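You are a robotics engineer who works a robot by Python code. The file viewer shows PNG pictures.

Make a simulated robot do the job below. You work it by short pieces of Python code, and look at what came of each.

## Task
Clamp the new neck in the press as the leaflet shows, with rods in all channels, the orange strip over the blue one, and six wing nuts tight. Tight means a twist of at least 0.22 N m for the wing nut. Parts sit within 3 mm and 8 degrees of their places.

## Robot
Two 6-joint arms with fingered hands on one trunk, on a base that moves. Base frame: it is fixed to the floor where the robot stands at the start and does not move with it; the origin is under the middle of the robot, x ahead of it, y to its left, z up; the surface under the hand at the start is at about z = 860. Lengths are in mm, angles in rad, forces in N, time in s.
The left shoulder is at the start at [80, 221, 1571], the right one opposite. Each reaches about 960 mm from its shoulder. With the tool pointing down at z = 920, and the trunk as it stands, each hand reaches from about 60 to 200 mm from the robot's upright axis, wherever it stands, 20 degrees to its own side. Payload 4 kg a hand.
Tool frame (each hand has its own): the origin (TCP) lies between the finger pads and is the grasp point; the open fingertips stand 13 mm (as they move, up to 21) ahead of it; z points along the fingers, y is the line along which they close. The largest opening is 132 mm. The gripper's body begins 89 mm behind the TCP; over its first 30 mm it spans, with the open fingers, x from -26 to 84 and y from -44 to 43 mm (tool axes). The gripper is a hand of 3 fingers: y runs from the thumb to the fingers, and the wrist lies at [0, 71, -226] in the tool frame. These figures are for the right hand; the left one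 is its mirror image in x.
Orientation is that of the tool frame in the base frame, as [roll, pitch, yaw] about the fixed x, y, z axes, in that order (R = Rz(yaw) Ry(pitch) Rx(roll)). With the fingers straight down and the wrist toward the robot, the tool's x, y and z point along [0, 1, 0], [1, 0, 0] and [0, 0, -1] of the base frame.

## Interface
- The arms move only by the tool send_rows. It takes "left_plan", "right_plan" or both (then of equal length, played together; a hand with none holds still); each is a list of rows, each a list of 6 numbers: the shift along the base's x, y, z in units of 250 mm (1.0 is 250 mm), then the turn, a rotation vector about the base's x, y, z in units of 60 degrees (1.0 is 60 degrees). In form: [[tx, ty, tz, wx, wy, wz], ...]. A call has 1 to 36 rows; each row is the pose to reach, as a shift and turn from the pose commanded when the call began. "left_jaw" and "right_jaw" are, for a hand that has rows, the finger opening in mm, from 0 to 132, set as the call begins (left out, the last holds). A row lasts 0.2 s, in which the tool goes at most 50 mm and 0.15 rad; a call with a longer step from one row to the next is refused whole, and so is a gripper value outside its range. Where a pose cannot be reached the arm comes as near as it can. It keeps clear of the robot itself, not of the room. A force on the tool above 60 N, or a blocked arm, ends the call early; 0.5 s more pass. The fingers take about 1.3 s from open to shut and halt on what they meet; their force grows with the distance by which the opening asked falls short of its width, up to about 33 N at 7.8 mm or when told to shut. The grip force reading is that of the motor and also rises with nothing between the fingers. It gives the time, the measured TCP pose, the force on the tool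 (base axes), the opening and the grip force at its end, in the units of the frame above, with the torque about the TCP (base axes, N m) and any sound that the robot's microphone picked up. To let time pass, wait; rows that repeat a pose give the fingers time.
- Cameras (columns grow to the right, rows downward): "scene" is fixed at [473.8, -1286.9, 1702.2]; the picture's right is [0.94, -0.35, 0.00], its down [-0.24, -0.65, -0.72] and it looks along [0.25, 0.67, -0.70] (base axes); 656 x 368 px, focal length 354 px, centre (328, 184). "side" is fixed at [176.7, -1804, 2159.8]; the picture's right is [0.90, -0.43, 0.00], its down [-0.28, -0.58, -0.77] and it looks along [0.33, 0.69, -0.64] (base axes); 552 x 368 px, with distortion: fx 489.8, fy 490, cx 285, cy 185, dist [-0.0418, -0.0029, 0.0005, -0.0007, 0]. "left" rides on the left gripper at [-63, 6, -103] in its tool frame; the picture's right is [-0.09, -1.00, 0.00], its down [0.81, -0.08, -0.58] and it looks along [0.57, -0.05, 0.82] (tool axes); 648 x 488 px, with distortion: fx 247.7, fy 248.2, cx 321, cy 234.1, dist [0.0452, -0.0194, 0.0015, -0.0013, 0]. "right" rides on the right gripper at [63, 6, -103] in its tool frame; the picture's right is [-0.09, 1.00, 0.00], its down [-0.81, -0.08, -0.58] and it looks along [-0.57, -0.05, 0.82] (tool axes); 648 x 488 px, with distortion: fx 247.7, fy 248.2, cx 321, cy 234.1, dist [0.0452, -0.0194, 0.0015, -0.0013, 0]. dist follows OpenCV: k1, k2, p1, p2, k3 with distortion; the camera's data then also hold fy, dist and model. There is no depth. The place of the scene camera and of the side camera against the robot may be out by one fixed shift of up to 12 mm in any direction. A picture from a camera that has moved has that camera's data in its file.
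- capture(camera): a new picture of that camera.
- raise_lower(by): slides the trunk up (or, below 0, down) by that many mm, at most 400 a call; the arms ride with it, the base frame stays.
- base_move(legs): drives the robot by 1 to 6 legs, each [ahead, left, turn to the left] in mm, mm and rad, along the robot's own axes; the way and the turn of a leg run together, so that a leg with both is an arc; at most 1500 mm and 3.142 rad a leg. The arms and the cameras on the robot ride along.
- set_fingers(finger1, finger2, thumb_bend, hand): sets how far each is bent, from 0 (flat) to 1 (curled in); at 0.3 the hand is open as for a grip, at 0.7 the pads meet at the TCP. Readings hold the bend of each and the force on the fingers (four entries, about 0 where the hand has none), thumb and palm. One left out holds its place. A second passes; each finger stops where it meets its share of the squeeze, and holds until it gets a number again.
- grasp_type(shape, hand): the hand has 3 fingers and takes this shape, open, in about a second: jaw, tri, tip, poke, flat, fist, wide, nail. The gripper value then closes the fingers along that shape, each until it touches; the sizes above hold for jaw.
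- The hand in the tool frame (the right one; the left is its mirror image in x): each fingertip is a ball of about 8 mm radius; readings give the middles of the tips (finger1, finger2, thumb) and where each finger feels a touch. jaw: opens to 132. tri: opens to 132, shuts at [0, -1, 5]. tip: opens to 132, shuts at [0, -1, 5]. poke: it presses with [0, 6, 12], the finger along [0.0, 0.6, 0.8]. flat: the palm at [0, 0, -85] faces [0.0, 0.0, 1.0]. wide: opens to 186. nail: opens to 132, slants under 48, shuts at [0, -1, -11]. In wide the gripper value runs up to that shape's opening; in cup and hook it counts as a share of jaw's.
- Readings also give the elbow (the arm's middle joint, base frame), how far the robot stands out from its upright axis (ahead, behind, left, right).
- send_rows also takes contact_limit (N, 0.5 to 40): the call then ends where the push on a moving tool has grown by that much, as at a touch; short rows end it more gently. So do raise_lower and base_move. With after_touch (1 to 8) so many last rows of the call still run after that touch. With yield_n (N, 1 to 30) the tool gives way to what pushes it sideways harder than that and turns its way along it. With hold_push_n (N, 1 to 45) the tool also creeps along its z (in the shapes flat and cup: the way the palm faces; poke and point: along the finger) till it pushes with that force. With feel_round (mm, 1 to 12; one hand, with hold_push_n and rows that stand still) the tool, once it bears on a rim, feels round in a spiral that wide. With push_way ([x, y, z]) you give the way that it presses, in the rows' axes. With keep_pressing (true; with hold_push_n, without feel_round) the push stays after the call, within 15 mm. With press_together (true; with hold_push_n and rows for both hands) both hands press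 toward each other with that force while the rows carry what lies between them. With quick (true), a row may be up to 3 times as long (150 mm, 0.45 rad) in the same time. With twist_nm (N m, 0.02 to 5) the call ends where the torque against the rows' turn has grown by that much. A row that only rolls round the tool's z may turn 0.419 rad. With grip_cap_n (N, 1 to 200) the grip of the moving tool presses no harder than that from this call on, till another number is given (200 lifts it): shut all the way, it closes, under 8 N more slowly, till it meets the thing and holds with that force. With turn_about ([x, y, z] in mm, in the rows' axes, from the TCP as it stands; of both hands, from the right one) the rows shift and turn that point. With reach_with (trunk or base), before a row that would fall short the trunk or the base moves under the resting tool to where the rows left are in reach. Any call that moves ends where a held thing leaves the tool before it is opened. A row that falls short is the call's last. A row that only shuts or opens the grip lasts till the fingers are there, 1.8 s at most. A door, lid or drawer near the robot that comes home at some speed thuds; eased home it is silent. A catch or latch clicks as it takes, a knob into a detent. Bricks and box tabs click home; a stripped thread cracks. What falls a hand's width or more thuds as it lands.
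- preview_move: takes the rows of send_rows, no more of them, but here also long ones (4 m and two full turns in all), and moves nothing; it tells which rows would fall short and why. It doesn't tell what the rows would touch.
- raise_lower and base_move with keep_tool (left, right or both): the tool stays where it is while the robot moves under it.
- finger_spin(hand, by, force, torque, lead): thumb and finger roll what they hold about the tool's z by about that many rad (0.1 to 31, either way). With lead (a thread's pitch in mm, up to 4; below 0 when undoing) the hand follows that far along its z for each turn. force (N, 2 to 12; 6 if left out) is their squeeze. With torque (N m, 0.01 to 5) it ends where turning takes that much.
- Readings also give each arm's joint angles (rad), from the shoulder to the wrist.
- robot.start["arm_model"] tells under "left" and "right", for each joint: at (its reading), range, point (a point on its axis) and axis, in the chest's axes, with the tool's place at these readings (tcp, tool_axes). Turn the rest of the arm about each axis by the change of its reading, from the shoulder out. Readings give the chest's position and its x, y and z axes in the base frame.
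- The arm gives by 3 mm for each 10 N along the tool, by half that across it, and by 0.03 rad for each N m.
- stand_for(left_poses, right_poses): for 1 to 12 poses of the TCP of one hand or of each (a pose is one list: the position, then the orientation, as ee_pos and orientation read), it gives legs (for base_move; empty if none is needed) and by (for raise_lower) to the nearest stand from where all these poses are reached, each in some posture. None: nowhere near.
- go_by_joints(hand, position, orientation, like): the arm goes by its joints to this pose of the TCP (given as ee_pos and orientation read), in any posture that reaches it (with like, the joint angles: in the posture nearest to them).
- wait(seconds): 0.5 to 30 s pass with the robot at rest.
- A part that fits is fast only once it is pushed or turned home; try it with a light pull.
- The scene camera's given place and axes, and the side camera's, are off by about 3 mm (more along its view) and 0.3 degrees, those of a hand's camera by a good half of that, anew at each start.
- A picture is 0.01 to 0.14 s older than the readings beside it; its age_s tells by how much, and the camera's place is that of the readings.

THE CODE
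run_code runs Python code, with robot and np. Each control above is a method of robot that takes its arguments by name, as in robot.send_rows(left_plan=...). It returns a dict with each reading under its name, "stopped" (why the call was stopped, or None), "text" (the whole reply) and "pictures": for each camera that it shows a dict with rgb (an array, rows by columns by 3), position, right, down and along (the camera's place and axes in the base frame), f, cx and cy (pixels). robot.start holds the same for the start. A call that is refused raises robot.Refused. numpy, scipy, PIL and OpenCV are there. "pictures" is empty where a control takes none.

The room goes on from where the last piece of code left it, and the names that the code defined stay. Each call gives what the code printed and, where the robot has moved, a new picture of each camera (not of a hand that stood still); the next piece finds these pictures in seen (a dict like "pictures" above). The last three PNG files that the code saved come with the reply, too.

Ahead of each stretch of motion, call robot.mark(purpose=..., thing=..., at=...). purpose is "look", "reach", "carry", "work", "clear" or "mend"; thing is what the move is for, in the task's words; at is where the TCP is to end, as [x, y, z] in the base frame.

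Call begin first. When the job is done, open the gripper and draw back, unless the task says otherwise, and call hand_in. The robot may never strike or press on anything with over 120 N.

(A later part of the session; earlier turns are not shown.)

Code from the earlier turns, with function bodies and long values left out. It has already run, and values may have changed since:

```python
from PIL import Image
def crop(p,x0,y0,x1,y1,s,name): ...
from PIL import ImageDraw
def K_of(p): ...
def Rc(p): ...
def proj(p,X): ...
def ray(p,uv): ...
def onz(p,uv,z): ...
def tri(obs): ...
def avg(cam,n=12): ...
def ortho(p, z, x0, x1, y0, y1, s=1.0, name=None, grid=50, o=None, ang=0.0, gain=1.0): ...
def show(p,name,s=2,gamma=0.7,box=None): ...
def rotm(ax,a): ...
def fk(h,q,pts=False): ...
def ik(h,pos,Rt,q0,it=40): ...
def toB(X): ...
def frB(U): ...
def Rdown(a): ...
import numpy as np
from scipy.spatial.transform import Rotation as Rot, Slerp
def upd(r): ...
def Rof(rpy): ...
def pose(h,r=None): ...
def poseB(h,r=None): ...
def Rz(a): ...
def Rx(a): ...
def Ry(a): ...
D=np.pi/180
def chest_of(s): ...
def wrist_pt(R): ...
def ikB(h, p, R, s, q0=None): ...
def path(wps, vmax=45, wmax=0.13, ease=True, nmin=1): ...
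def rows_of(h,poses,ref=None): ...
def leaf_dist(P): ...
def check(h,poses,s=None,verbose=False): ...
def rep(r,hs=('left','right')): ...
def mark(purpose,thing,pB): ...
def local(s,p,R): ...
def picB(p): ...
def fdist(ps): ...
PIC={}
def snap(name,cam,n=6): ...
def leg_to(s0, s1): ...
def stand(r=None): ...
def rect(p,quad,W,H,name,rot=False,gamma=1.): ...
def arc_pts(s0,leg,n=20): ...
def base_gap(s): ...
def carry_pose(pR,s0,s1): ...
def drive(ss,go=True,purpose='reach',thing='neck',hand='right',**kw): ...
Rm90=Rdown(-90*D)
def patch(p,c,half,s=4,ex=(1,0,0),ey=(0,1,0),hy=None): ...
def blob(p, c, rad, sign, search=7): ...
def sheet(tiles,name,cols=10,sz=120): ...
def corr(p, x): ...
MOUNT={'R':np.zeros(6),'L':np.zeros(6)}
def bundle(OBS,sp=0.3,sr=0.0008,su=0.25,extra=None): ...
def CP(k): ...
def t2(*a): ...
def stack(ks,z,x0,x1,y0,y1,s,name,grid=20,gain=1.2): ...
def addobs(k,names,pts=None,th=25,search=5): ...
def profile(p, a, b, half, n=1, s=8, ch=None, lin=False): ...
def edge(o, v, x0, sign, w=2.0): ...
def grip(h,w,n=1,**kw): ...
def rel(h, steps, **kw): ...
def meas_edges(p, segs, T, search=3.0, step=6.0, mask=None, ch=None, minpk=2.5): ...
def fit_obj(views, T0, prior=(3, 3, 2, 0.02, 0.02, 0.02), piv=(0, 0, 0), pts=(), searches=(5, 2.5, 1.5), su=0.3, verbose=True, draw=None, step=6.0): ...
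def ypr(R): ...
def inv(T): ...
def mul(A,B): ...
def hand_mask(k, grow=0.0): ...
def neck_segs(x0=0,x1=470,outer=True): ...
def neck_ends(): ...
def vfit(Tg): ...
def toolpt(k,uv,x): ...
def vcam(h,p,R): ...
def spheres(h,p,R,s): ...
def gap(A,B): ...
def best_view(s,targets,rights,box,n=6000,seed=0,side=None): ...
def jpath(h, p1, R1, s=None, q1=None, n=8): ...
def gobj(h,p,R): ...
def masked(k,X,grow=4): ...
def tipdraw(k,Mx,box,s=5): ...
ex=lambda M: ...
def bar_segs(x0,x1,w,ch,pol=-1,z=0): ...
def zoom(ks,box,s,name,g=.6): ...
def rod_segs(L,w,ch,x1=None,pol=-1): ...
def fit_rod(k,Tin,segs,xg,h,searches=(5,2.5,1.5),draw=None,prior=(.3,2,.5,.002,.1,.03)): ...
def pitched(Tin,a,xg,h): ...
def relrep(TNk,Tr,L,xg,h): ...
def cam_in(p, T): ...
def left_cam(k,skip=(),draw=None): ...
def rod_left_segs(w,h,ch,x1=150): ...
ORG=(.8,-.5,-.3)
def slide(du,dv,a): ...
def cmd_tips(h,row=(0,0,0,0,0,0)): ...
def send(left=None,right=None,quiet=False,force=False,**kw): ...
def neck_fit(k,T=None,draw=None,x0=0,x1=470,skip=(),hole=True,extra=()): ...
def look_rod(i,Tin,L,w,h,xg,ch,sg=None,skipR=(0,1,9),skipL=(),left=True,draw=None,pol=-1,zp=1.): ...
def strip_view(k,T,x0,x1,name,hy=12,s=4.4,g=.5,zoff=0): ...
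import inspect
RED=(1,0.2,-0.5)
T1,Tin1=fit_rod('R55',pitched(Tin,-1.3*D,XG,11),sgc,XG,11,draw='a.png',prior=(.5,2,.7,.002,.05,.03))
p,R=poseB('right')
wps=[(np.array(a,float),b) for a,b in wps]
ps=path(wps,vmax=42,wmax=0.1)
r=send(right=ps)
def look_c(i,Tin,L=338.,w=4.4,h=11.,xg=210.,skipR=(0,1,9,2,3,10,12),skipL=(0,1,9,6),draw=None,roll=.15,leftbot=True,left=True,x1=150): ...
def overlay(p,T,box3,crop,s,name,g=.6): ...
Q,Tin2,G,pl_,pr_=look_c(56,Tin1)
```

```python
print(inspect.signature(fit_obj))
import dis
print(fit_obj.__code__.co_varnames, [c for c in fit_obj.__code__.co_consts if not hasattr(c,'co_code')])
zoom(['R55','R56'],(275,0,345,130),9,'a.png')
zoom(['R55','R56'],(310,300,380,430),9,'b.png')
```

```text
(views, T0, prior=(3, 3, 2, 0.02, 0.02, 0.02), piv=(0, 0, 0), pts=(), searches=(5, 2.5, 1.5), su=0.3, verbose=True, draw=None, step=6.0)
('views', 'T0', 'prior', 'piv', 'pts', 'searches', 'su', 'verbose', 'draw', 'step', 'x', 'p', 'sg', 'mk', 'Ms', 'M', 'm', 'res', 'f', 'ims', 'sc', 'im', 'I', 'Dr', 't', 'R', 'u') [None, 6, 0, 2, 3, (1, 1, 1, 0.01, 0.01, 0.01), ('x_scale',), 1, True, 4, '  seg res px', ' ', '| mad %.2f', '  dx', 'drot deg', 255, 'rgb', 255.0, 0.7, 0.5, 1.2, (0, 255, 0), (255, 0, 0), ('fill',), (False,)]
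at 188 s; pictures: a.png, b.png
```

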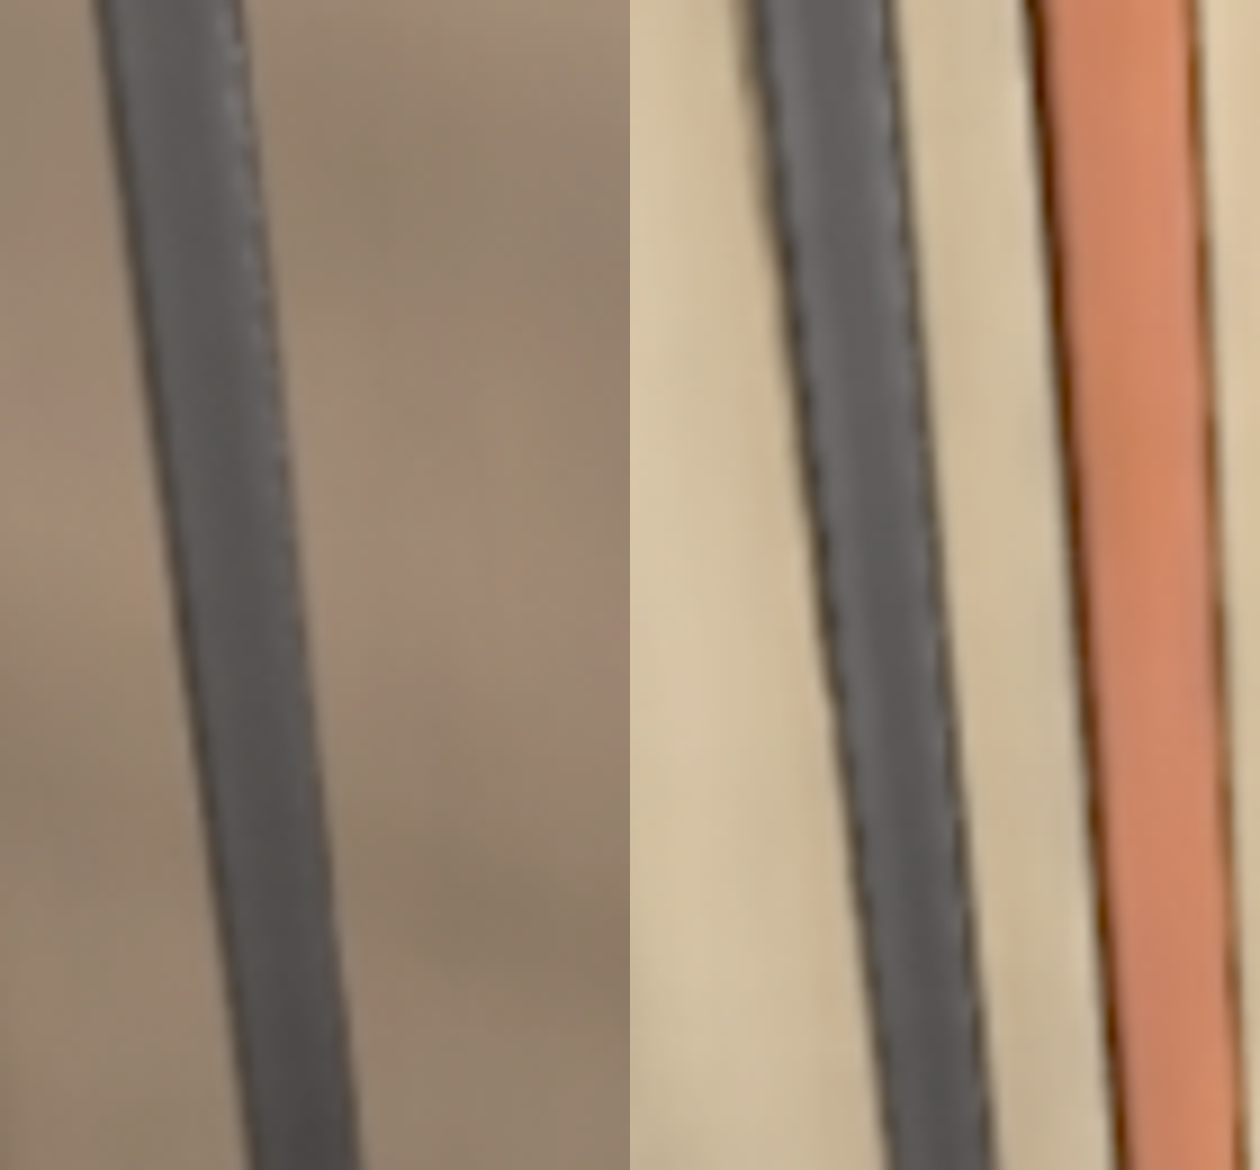

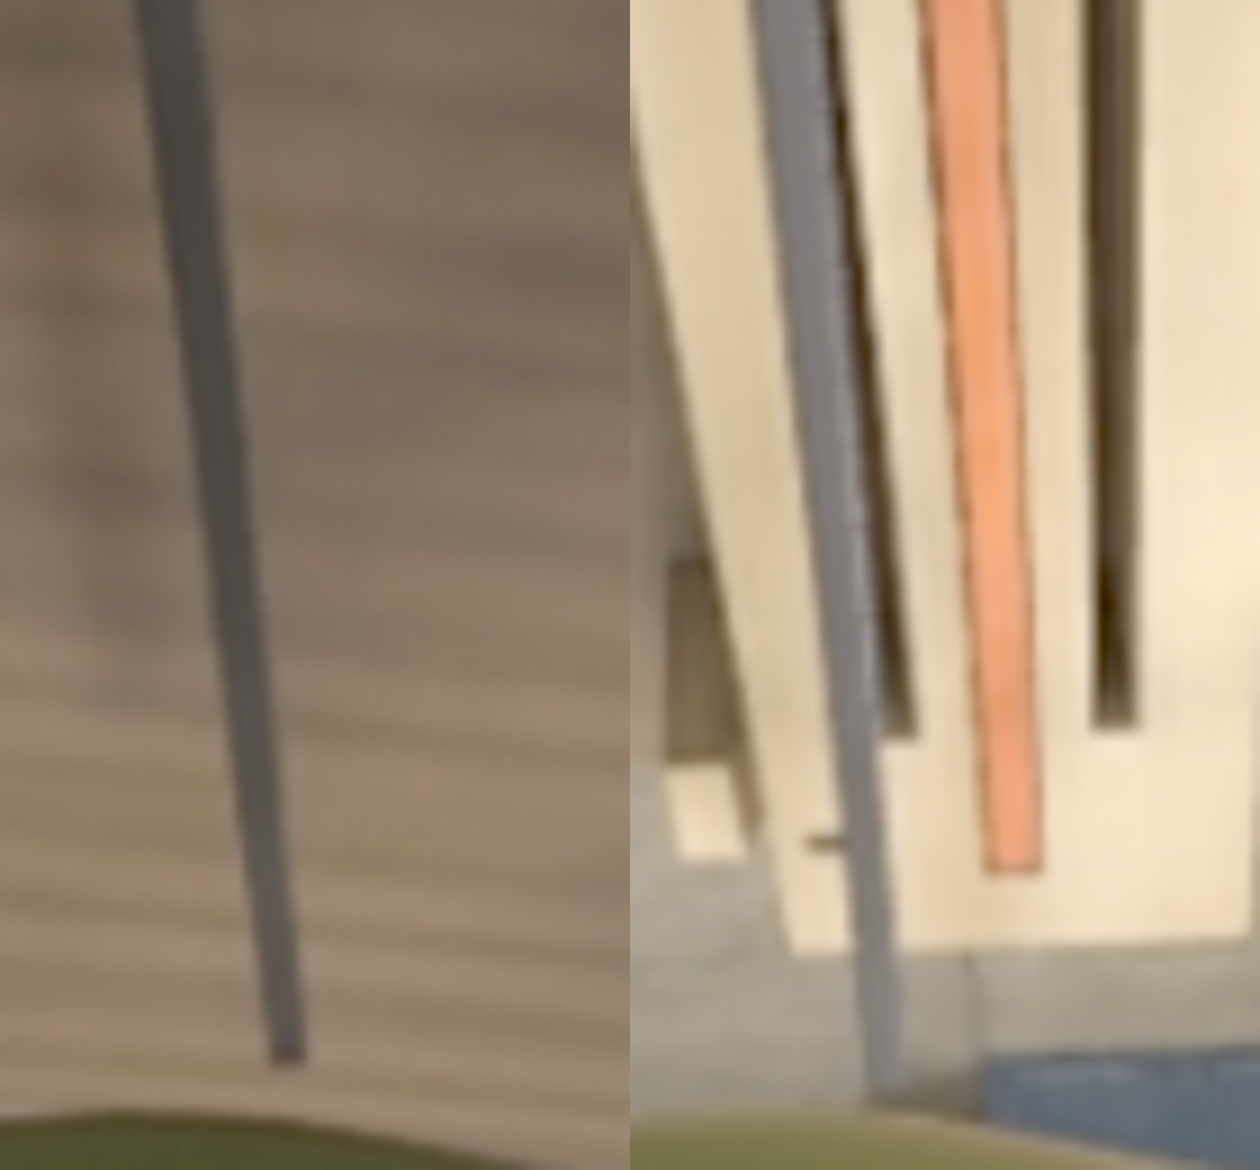

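```python
from scipy.optimize import least_squares
def mfit(T0,P=(),Ls=(),piv=(0,0,0),prior=(3,3,2,.1,.05,.05),verbose=True):
    # P: (pic, model point, pixel, sigma); Ls: (pic, a, b, pixel, sigma)
    piv=np.array(piv,float)
    def TT(x):
        R=T0[1]@Rot.from_rotvec(x[3:]).as_matrix(); return T0[0]+T0[1]@(piv+x[:3])-R@piv,R
    def res(x):
        t,R=TT(x); o=[]
        for p,X,uv,sg in P: o+=list((proj(p,t+R@np.array(X,float))-uv)/sg)
        for p,a,b,uv,sg in Ls:
            A=t+R@np.array(a,float); B=t+R@np.array(b,float); n=np.cross(A-p['position'],B-p['position']); n/=np.linalg.norm(n)
            v=ray(p,uv)[0]; v=v/np.linalg.norm(v); o.append(n@v*248/(v@np.array(p['along']))/sg)
        return np.r_[o,x/np.array(prior)]
    s=least_squares(res,np.zeros(6),x_scale=(1,1,1,.01,.01,.01))
    if verbose:
        C=np.linalg.inv(s.jac.T@s.jac); print('  res/sig',np.round(s.fun[:-6],1),'\n  dx',s.x[:3],'drot',s.x[3:]/D,' sd',np.sqrt(np.diag(C))*[1,1,1,1/D,1/D,1/D])
    return TT(s.x)
def zp(crop,s,*xy,off=0): return np.array([(xy[0]-off)/s+crop[0]-.5,xy[1]/s+crop[1]-.5])
w=4.4;h=11
cl=(300,40)
P=[(pl_,(0,w/2,0),zp(cl,16,370,487),.4),(pl_,(0,w/2,-h),zp(cl,16,497,553),.4),(pl_,(0,-w/2,-h),zp(cl,16,540,513),.6),(pl_,(0,-w/2,0),zp(cl,16,405,455),.8),
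   (pr_,(0,0,0),zp((310,300),9,887,1090,off=630),.6)]
Ls=[(pr_,(0,0,0),(338,0,0),zp((275,0),9,826,0,off=630),.5),(pr_,(0,0,0),(338,0,0),zp((275,0),9,942,1170,off=630),.5),(pr_,(0,0,0),(338,0,0),zp((310,300),9,787,0,off=630),.4),(pr_,(0,0,0),(338,0,0),zp((310,300),9,862,810,off=630),.4),
    (pl_,(0,w/2,0),(338,w/2,0),zp(cl,16,230,0),.3)]
Q=mfit(mul(G,Tin1),P,Ls,piv=(210,0,-5.5),prior=(2,2,.7,.15,.05,.05)); relrep((np.zeros(3),np.eye(3)),Q,338,210,11)
Tin2=mul(inv(G),Q); print(Tin2[0]+Tin2[1]@[210,0,0],ypr(Tin2[1])); print(G[0],ypr(G[1]))
overlay(pl_,Q,((0,338),(-2.2,2.2),(-11,0)),(290,0,370,90),12,'a.png')
```

```text
res/sig [-0.4  2.  -0.6  0.1 -0.8 -1.1  0.1 -0.7  1.1 -0.9  0.4 -0.6  0.6 -1.  -0. ] 
  dx [ 2.33 -2.68 -0.06] drot [ 2.89  2.01 -0.38]  sd [0.38 0.22 0.68 2.17 0.21 0.06]
rod bottom in neck frame: left [58.56 15.04 22.78] grip [268.52  11.13  22.62] right [396.5    8.75  22.53] ypr [-1.07  0.04  2.12]
[  2.69   0.57 -14.32] [   0.74    0.08 -178.15]
[265.8   11.38  19.3 ] [  -0.33    0.12 -179.74]
at 188 s; pictures: a.png
```

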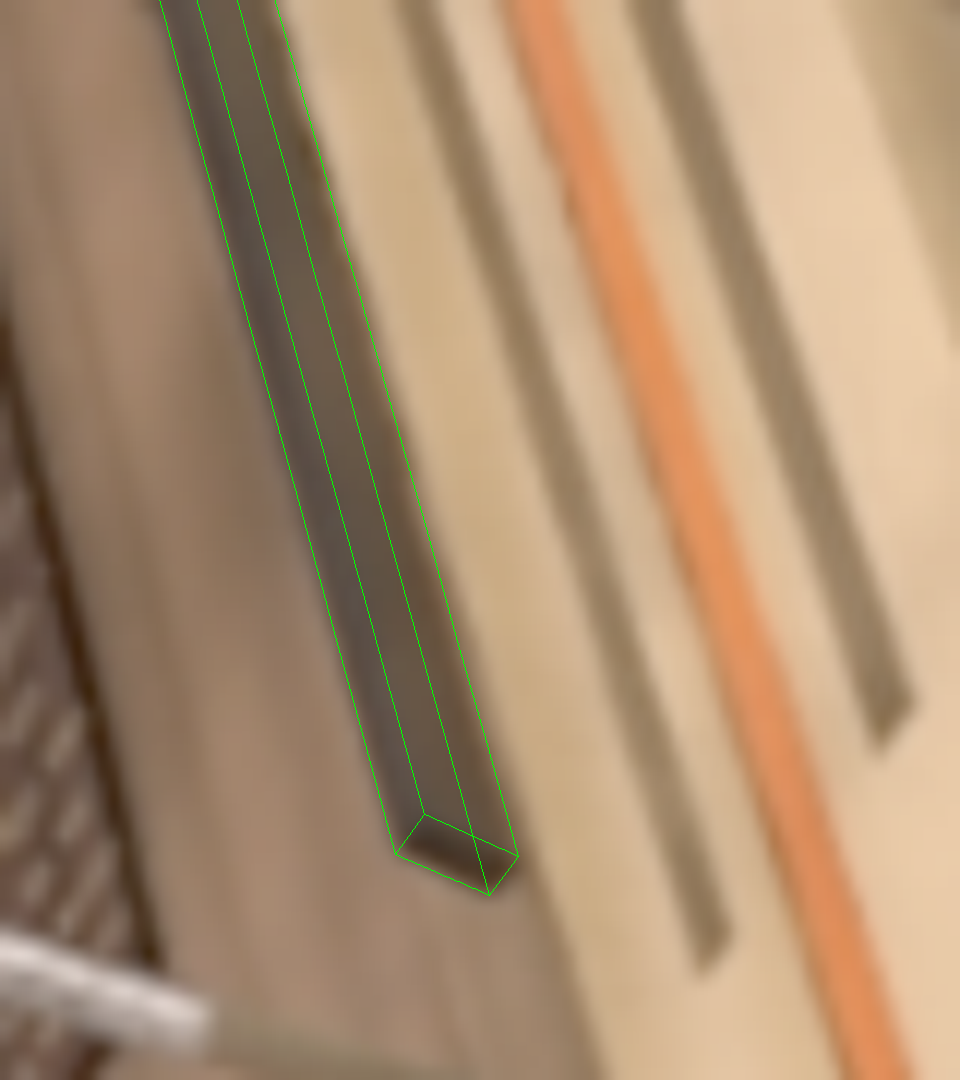

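```python
for k in ('R54','R55','R56'):
    p=CP(k); t,R=poseB('right',p['st']); print(k,R.T@(p['position']-t),R.T@np.array(p['right']),R.T@np.array(p['along']), proj(p,t+R@np.array([0,0,-14.3])), proj(p,t+R@np.array([0,-2.4,-14.3])))
    p=PIC[k]; print('  raw',R.T@(p['position']-t),R.T@np.array(p['right']),R.T@np.array(p['along']))
print(MOUNT)
```

```text
R54 [  64.68    3.69 -105.43] [-0.1  1.   0. ] [-0.57 -0.06  0.82] [327.06 235.39] [321.77 235.8 ]
  raw [  63.22    4.37 -103.58] [-0.09  1.    0.  ] [-0.57 -0.06  0.82]
R55 [  64.53    4.08 -105.25] [-0.1  1.   0. ] [-0.57 -0.06  0.82] [326.02 234.97] [320.72 235.39]
  raw [  63.06    4.76 -103.41] [-0.09  1.    0.  ] [-0.57 -0.06  0.82]
R56 [  63.9     6.76 -105.22] [-0.09  1.   -0.  ] [-0.57 -0.05  0.82] [318.97 234.58] [313.66 234.99]
  raw [  62.43    7.45 -103.38] [-0.09  1.   -0.  ] [-0.57 -0.05  0.82]
{'R': array([-0.82, -0.08, -2.31, -0.  , -0.  ,  0.  ]), 'L': array([ 0.96,  0.84,  1.55, -0.  , -0.  ,  0.  ])}
at 188 s; pictures: none, as the robot has not moved
```

```python
def nominal(c):
    h='right' if c=='R' else 'left'; A=[];B=[]
    for k,p in PIC.items():
        if k[0]==c and 'st' in p:
            try: t,R=poseB(h,p['st'])
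            except Exception: continue
            a=R.T@(p['position']-t); M=R.T@np.array([p['right'],p['down'],p['along']]).T
            if np.linalg.norm(np.abs(a)-[63,6,103])<6: A.append(a);B.append(M)
    U,_,Vt=np.linalg.svd(np.mean(B,0)); print(c,len(A),np.mean(A,0),np.std(A,0)); return np.mean(A,0),U@Vt
NOM={c:nominal(c) for c in 'RL'}
def toolOf(k):
    p=PIC[k]; M=np.array([p['right'],p['down'],p['along']]).T; U,_,Vt=np.linalg.svd(M)
    return mul((np.array(p['position']),U@Vt),inv(NOM[k[0]]))
st=np.array([-2.0,1.5,-12.5,0,-2*D,1.07*D])
r=rel('right',[st*.4,st*.8,st,st])
snap('R57','right',10); snap('L57','left',10)
zoom(['L57'],(300,40,370,100),16,'a.png'); zoom(['R57'],(310,300,380,430),9,'b.png'); zoom(['R57'],(275,0,345,130),9,'c.png')
```

```text
R 57 [  63.58    6.6  -102.77] [0.71 0.94 0.67]
L 25 [ -63.45    6.37 -102.79] [0.96 0.64 0.81]
right p [310.39 101.92 919.2 ] yaw -89.05 z [   29.    -0. -1000.] F [-0.01 -0.22  0.1 ] T [-0.   -0.02  0.  ] w 1.7 gf 7.4
stand [ 625.08 -224.45   90.02 1485.9 ] t 189.2
at 189 s; pictures: scene, right, side, a.png, b.png, c.png
```

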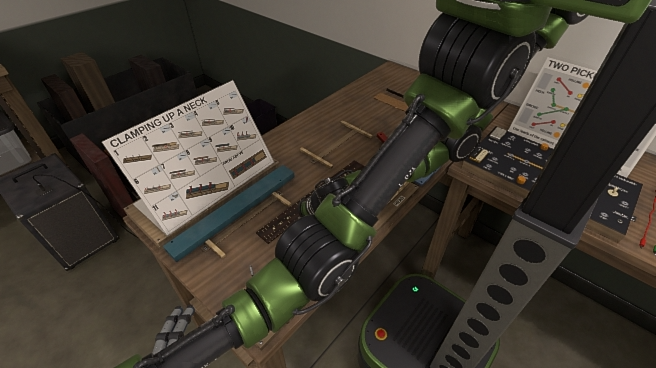

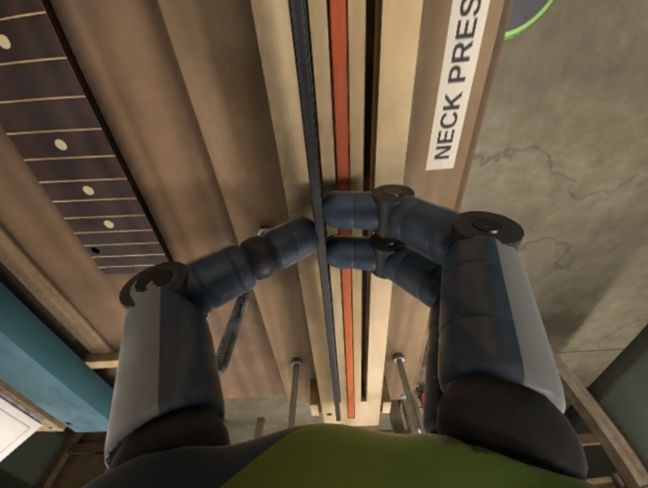

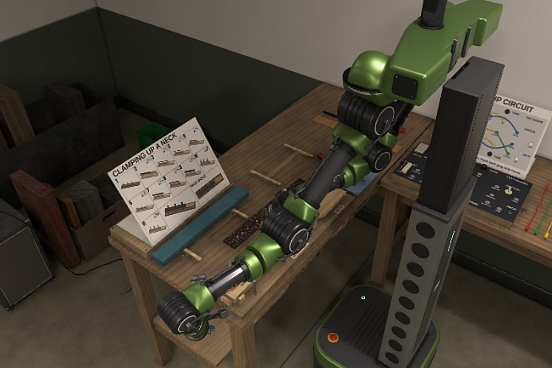

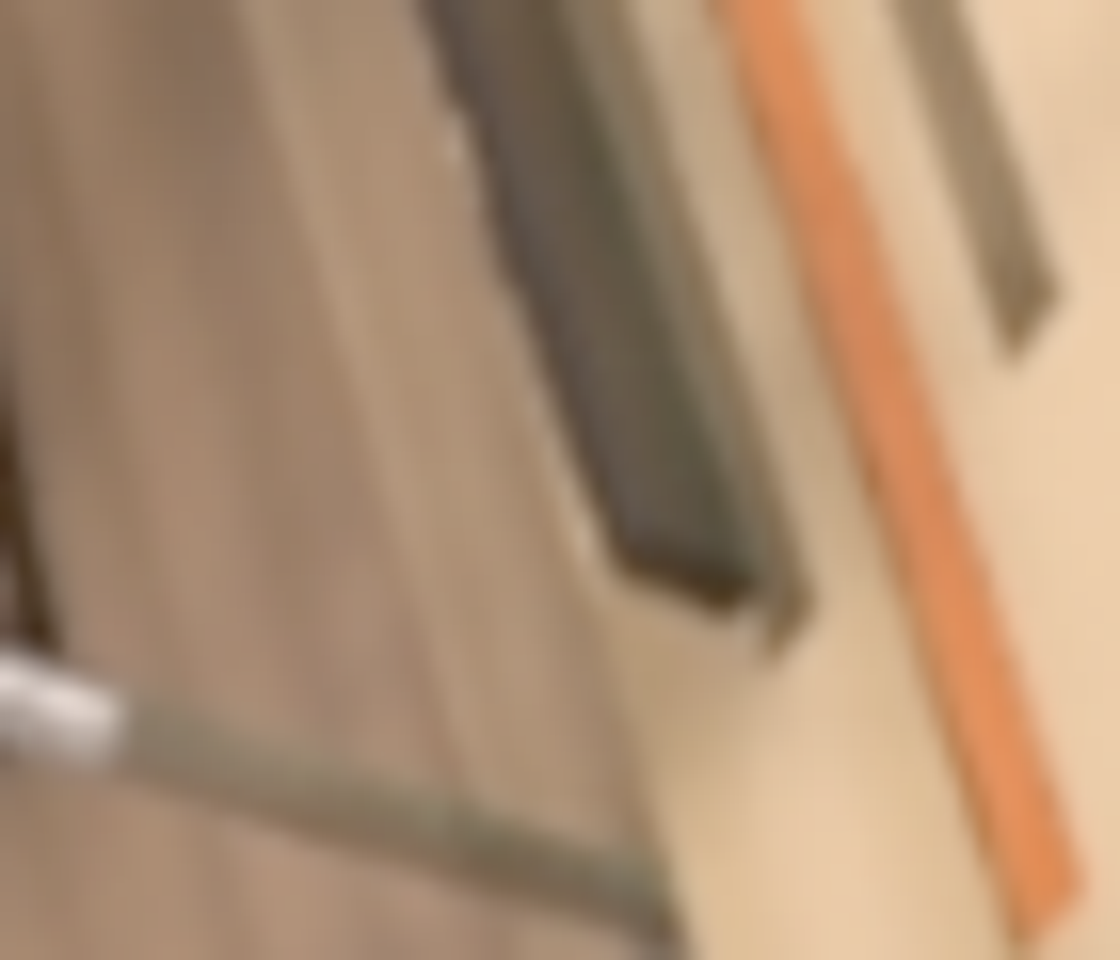

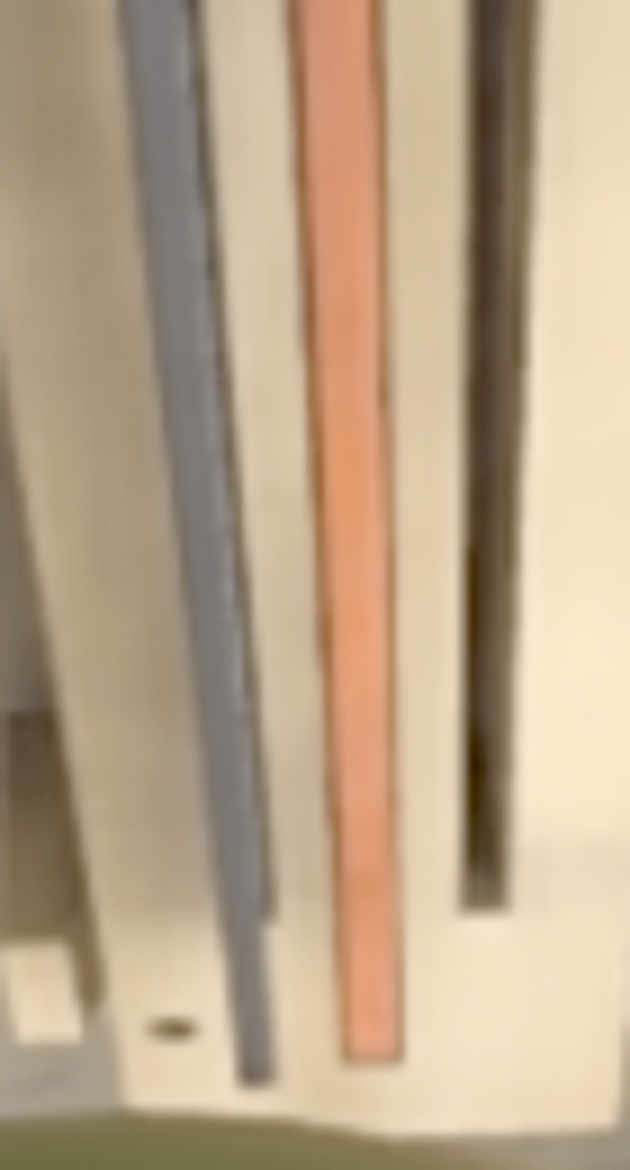

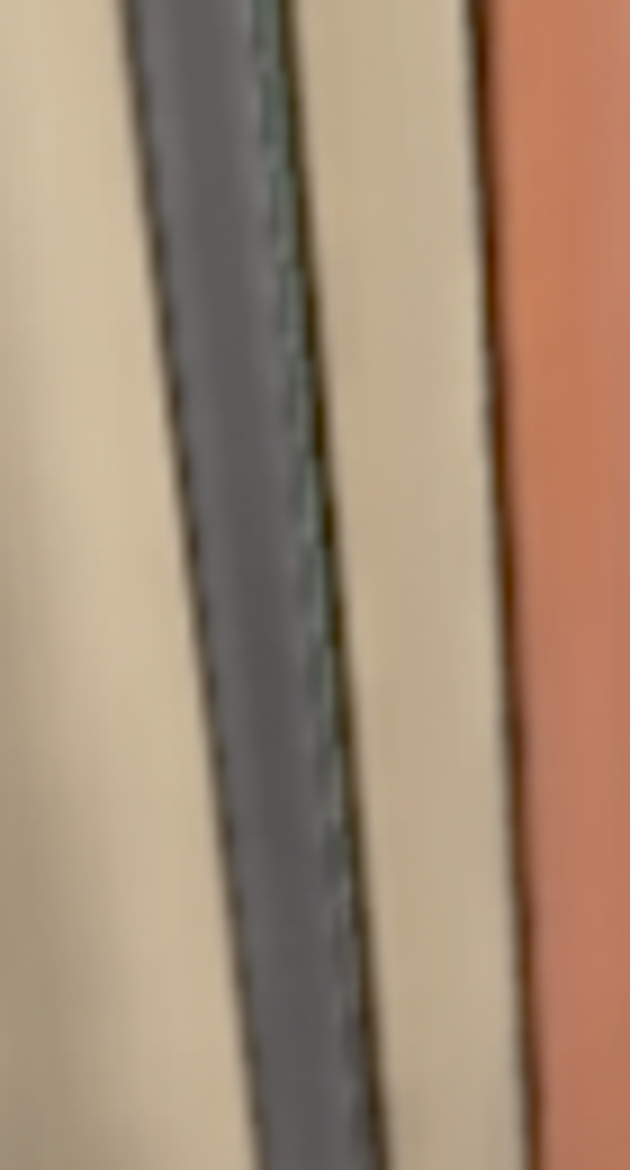

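```python
def frames(i,skipR=(0,1,9,2,3,10,12),skipL=(0,1,9,6,2,3)):
    kr,kl='R%d'%i,'L%d'%i
    Nk=neck_fit(kr,skip=skipR); G=mul(inv(Nk),toolOf(kr)); pr=cam_in(CP(kr),Nk); pl,_=left_cam(kl,skipL); return G,pr,pl
G56,_,_=frames(56); Tin2=mul(inv(G56),Q); print(Tin2[0]+Tin2[1]@[210,0,0],ypr(Tin2[1]))
G,pr_,pl_=frames(57)
P=[(pl_,(0,w/2,0),zp(cl,16,615,570),.4),(pl_,(0,w/2,-h),zp(cl,16,730,622),.4),(pl_,(0,-w/2,-h),zp(cl,16,770,580),.7),(pl_,(0,-w/2,0),zp(cl,16,655,535),.8),
   (pr_,(0,0,0),zp((310,300),9,256,1087),.4)]
Ls=[(pr_,(0,w/2,0),(338,w/2,0),zp((275,0),9,125,0),.4),(pr_,(0,w/2,0),(338,w/2,0),zp((275,0),9,256,1170),.4),(pr_,(0,-w/2,0),(338,-w/2,0),zp((275,0),9,255,0),.6),(pr_,(0,-w/2,0),(338,-w/2,0),zp((275,0),9,360,1170),.6),
    (pr_,(0,0,0),(338,0,0),zp((310,300),9,150,0),.5),(pr_,(0,0,0),(338,0,0),zp((310,300),9,248,1000),.3),
    (pr_,(0,-w/2,-h),(338,-w/2,-h),zp((275,0),9,280,0),.7),
    (pl_,(0,w/2,0),(338,w/2,0),zp(cl,16,418,0),.3)]
Q=mfit(mul(G,Tin2),P,Ls,piv=(210,0,-5.5),prior=(1,1,.7,.1,.02,.02)); relrep((np.zeros(3),np.eye(3)),Q,338,210,11)
Tin3=mul(inv(G),Q); print(Tin3[0]+Tin3[1]@[210,0,0],ypr(Tin3[1])); print(G[0],ypr(G[1]))
overlay(pl_,Q,((0,338),(-2.2,2.2),(-11,0)),(290,0,370,90),12,'a.png')
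```

```text
seg res px 0:-0.52(42) 1:-0.45(43) 2:0.02(57) 3:0.01(46) 4:0.02(7) 5:-0.21(1) | mad 0.10
  seg res px 0:-0.19(14) 1:-0.07(13) 2:-0.06(22) 3:0.04(12) 4:-0.54(1) 5:-0.62(1) 6:0.27(1) | mad 0.10
[  3.83  -0.5  -13.74] [   0.86    0.06 -178.08]
  seg res px 0:-0.62(46) 1:-0.55(45) 2:0.03(57) 3:0.01(46) 5:0.02(1) | mad 0.11
  seg res px 0:-0.18(14) 1:-0.07(13) 2:-0.07(22) 3:0.03(12) 4:-0.51(1) 5:-0.64(1) 6:0.29(1) | mad 0.08
  res/sig [-1.   1.7 -0.4 -0.  -0.4 -0.8 -0.7 -0.6  0.5 -0.7  1.9  0.4 -2.  -1.7 -0.2 -0.6 -0.   0. ] 
  dx [-0.35 -0.02 -0.65] drot [-2.21  0.12 -0.08]  sd [0.3  0.1  0.65 1.04 0.19 0.04]
rod bottom in neck frame: left [56.83 12.39  4.01] grip [266.74  12.18  10.17] right [394.68  12.05  13.93] ypr [-0.06 -1.68 -0.37]
[  3.49  -0.73 -13.09] [  0.94  -0.06 179.71]
[263.34  11.45   7.98] [  0.88  -1.74 179.9 ]
at 189 s; pictures: a.png
```

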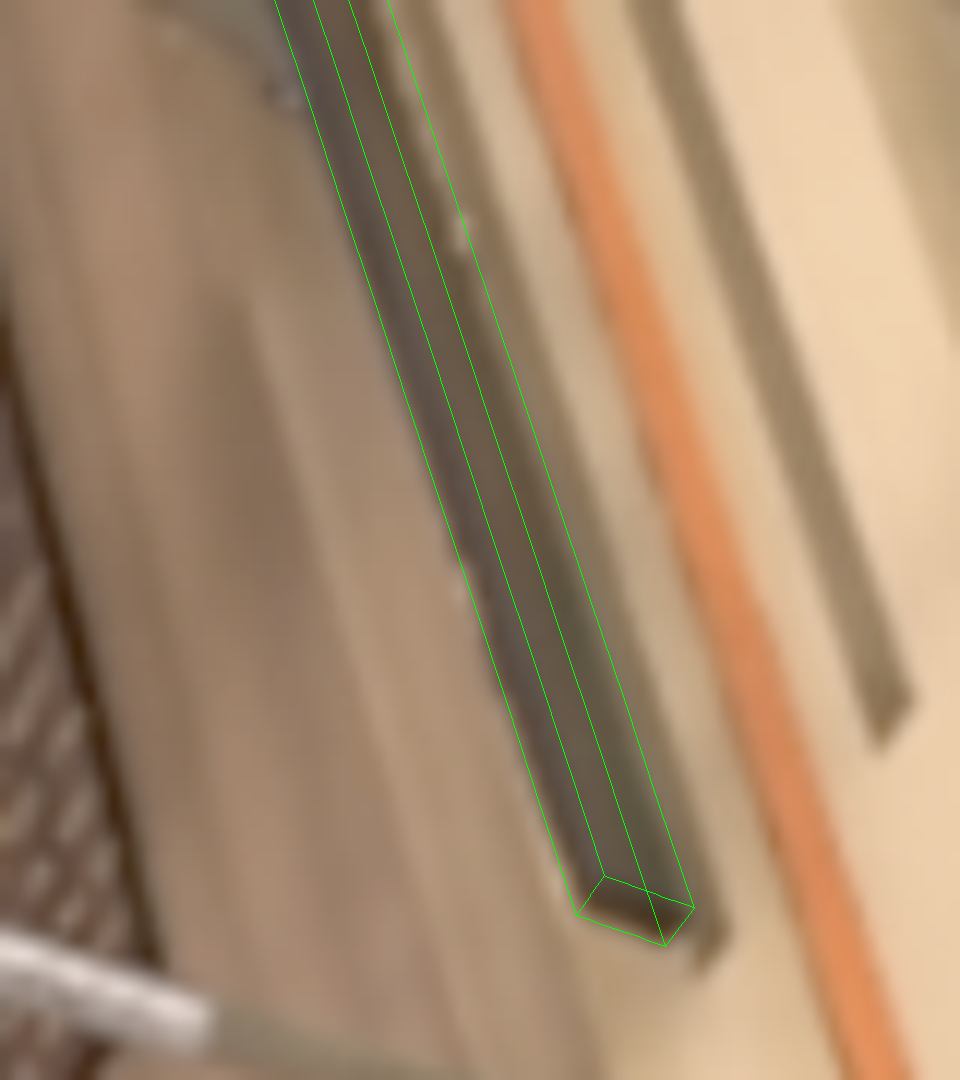

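```python
mark('carry','carbon rod',[310,102.2,909])
r=rel('right',[[-0.4,0.3,-2],[-0.4,0.3,-4.5],[-0.4,0.3,-7],[-0.4,0.3,-7]],contact_limit=4)
snap('R58','right',10); snap('L58','left',10)
zoom(['L58'],(300,40,370,100),16,'a.png'); zoom(['R58'],(310,300,380,430),9,'b.png'); zoom(['R58'],(275,0,345,130),9,'c.png')
```

```text
right p [310.54 100.93 911.7 ] yaw -89.05 z [   29.    -0. -1000.] F [-0.65 -0.79 -0.3 ] T [-0.03 -0.03  0.01] w 1.7 gf 7.1
stand [ 625.04 -224.53   90.02 1485.9 ] t 190.6
at 191 s; pictures: scene, right, side, a.png, b.png, c.png
```

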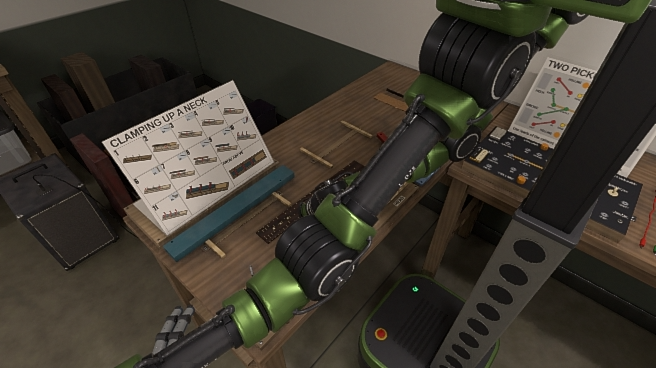

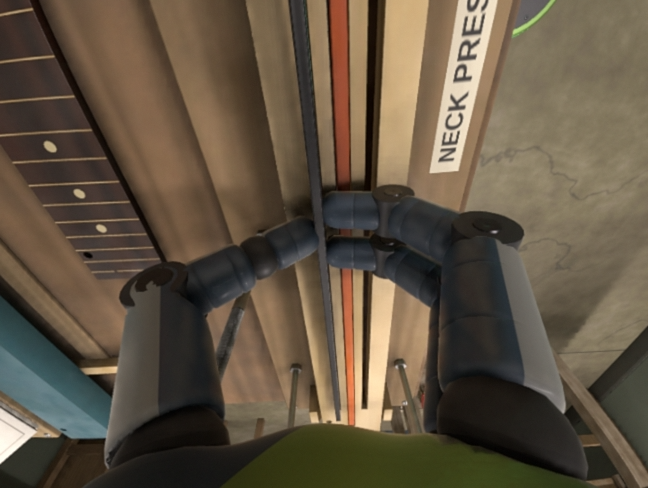

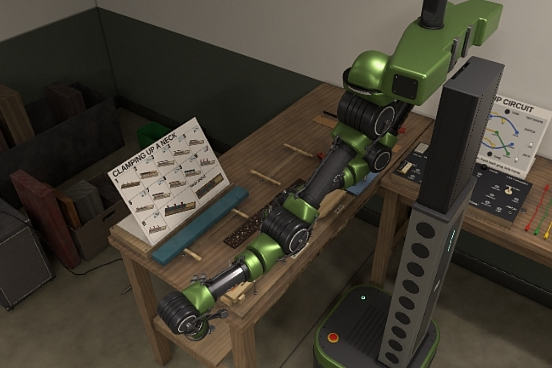

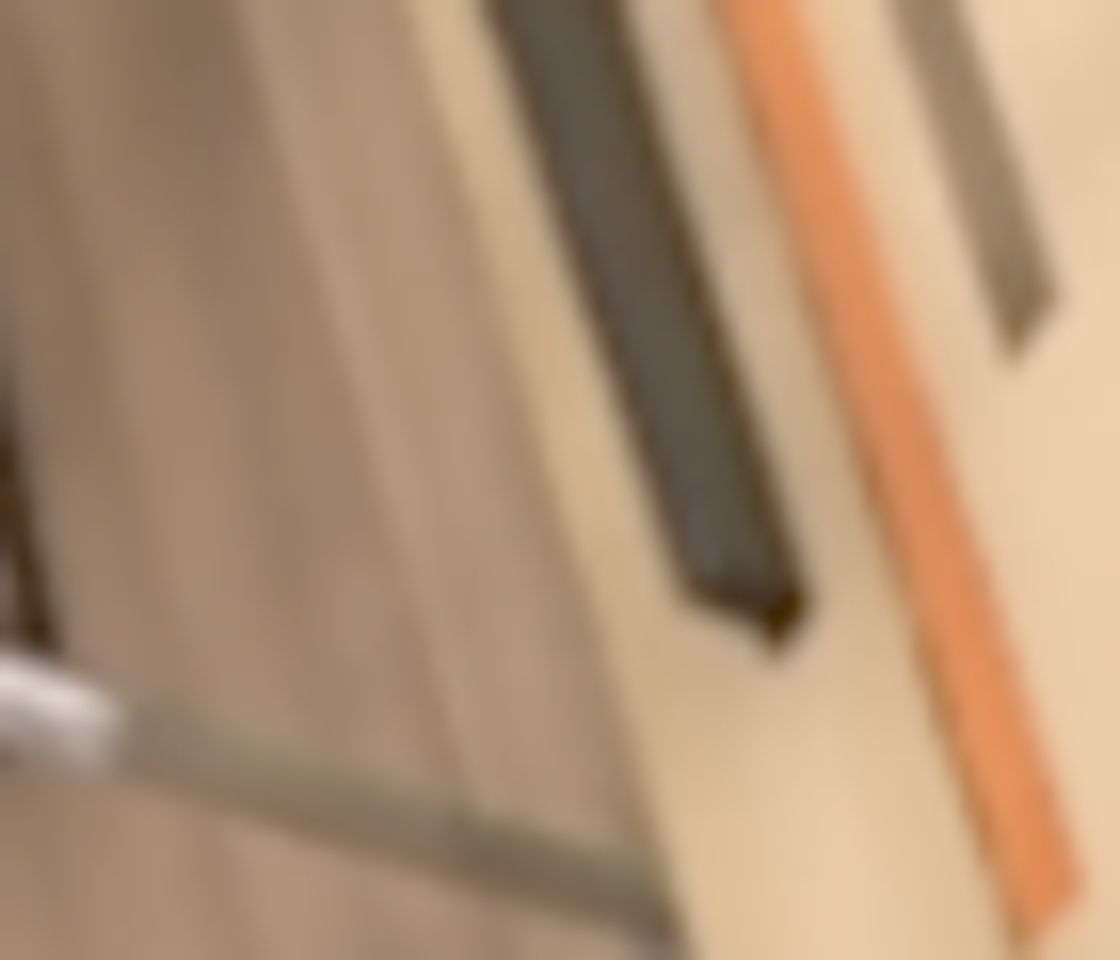

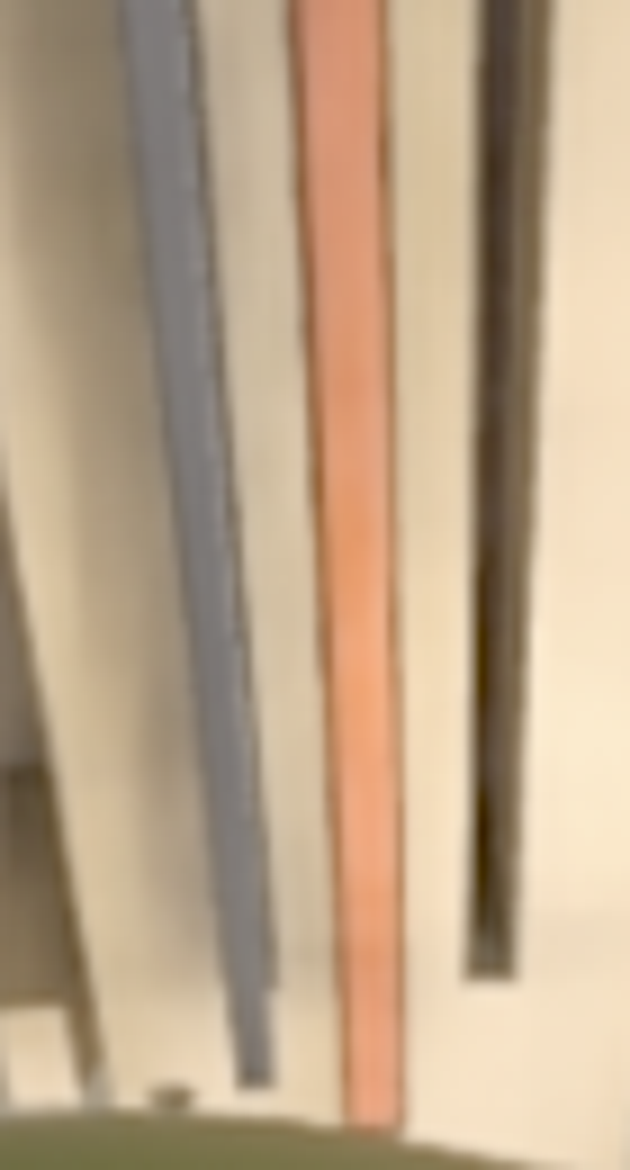

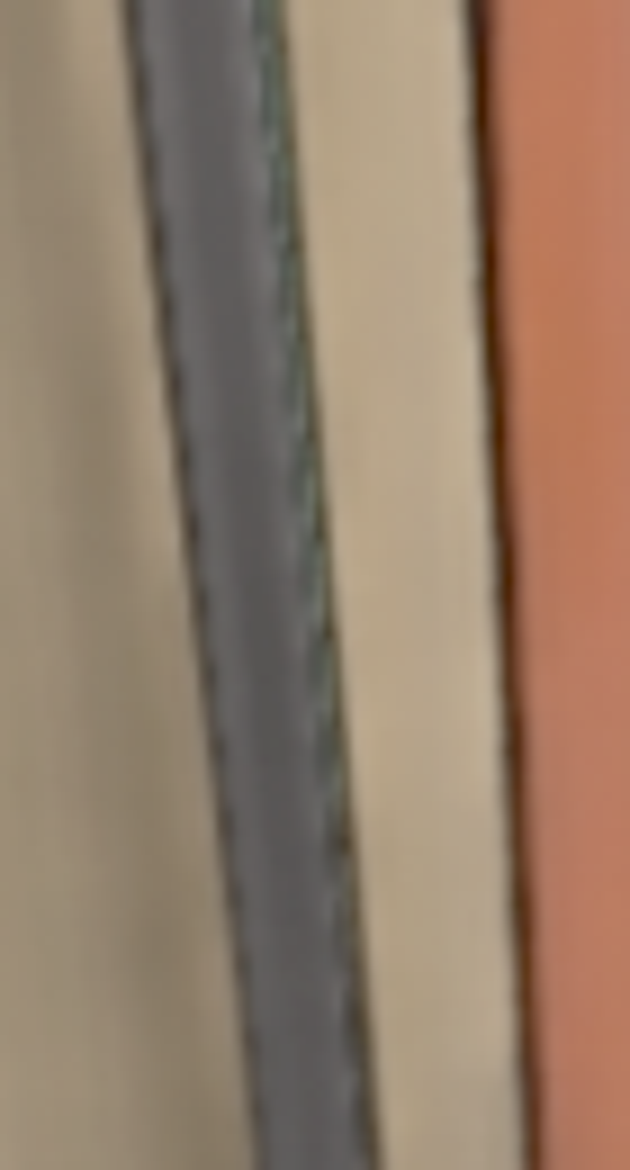

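```python
r=rel('right',[[0,0,-1.5],[0,0,-3],[0,0,-4],[0,0,-4]],contact_limit=2.5); print(r['stopped'],r['right_touch'])
r=grip('right',14,n=3); print([l for l in r['text'].split('\n') if 'sound' in l or 'heard' in l])
snap('R59','right',10); snap('L59','left',10)
zoom(['L59'],(250,0,400,120),7,'a.png'); show(PIC['R59'],'b.png',2)
```

```text
right p [308.95 101.55 908.1 ] yaw -89.17 z [   28.    -1. -1000.] F [ 0.57 -0.42  0.  ] T [-0.03 -0.02  0.01] w 1.7 gf 7.0
stand [ 624.95 -224.49   90.02 1485.9 ] t 191.8
None [[12.1, 2.2, -11.8], [-10.8, 1.0, -12.2], [-0.2, -3.1, -11.6]]
right p [310.77 100.92 908.9 ] yaw -89.00 z [   29.    -2. -1000.] F [-0.19 -0.58  3.1 ] T [ 0.03  0.03 -0.01] w 15.5 gf 0.1
stand [ 625.17 -224.72   90.02 1485.9 ] t 193.6
  tips [[11.8, 15.9, -11.2], [-11.4, 15.0, -10.6], [-0.6, -17.6, -11.4]] ff [0.0, 0.0, 0.0, 0.0, 2.8, 0.1] touch [None, None, [-4.2, -16.2, -1.2]]
[]
at 194 s; pictures: scene, right, side, a.png, b.png
```

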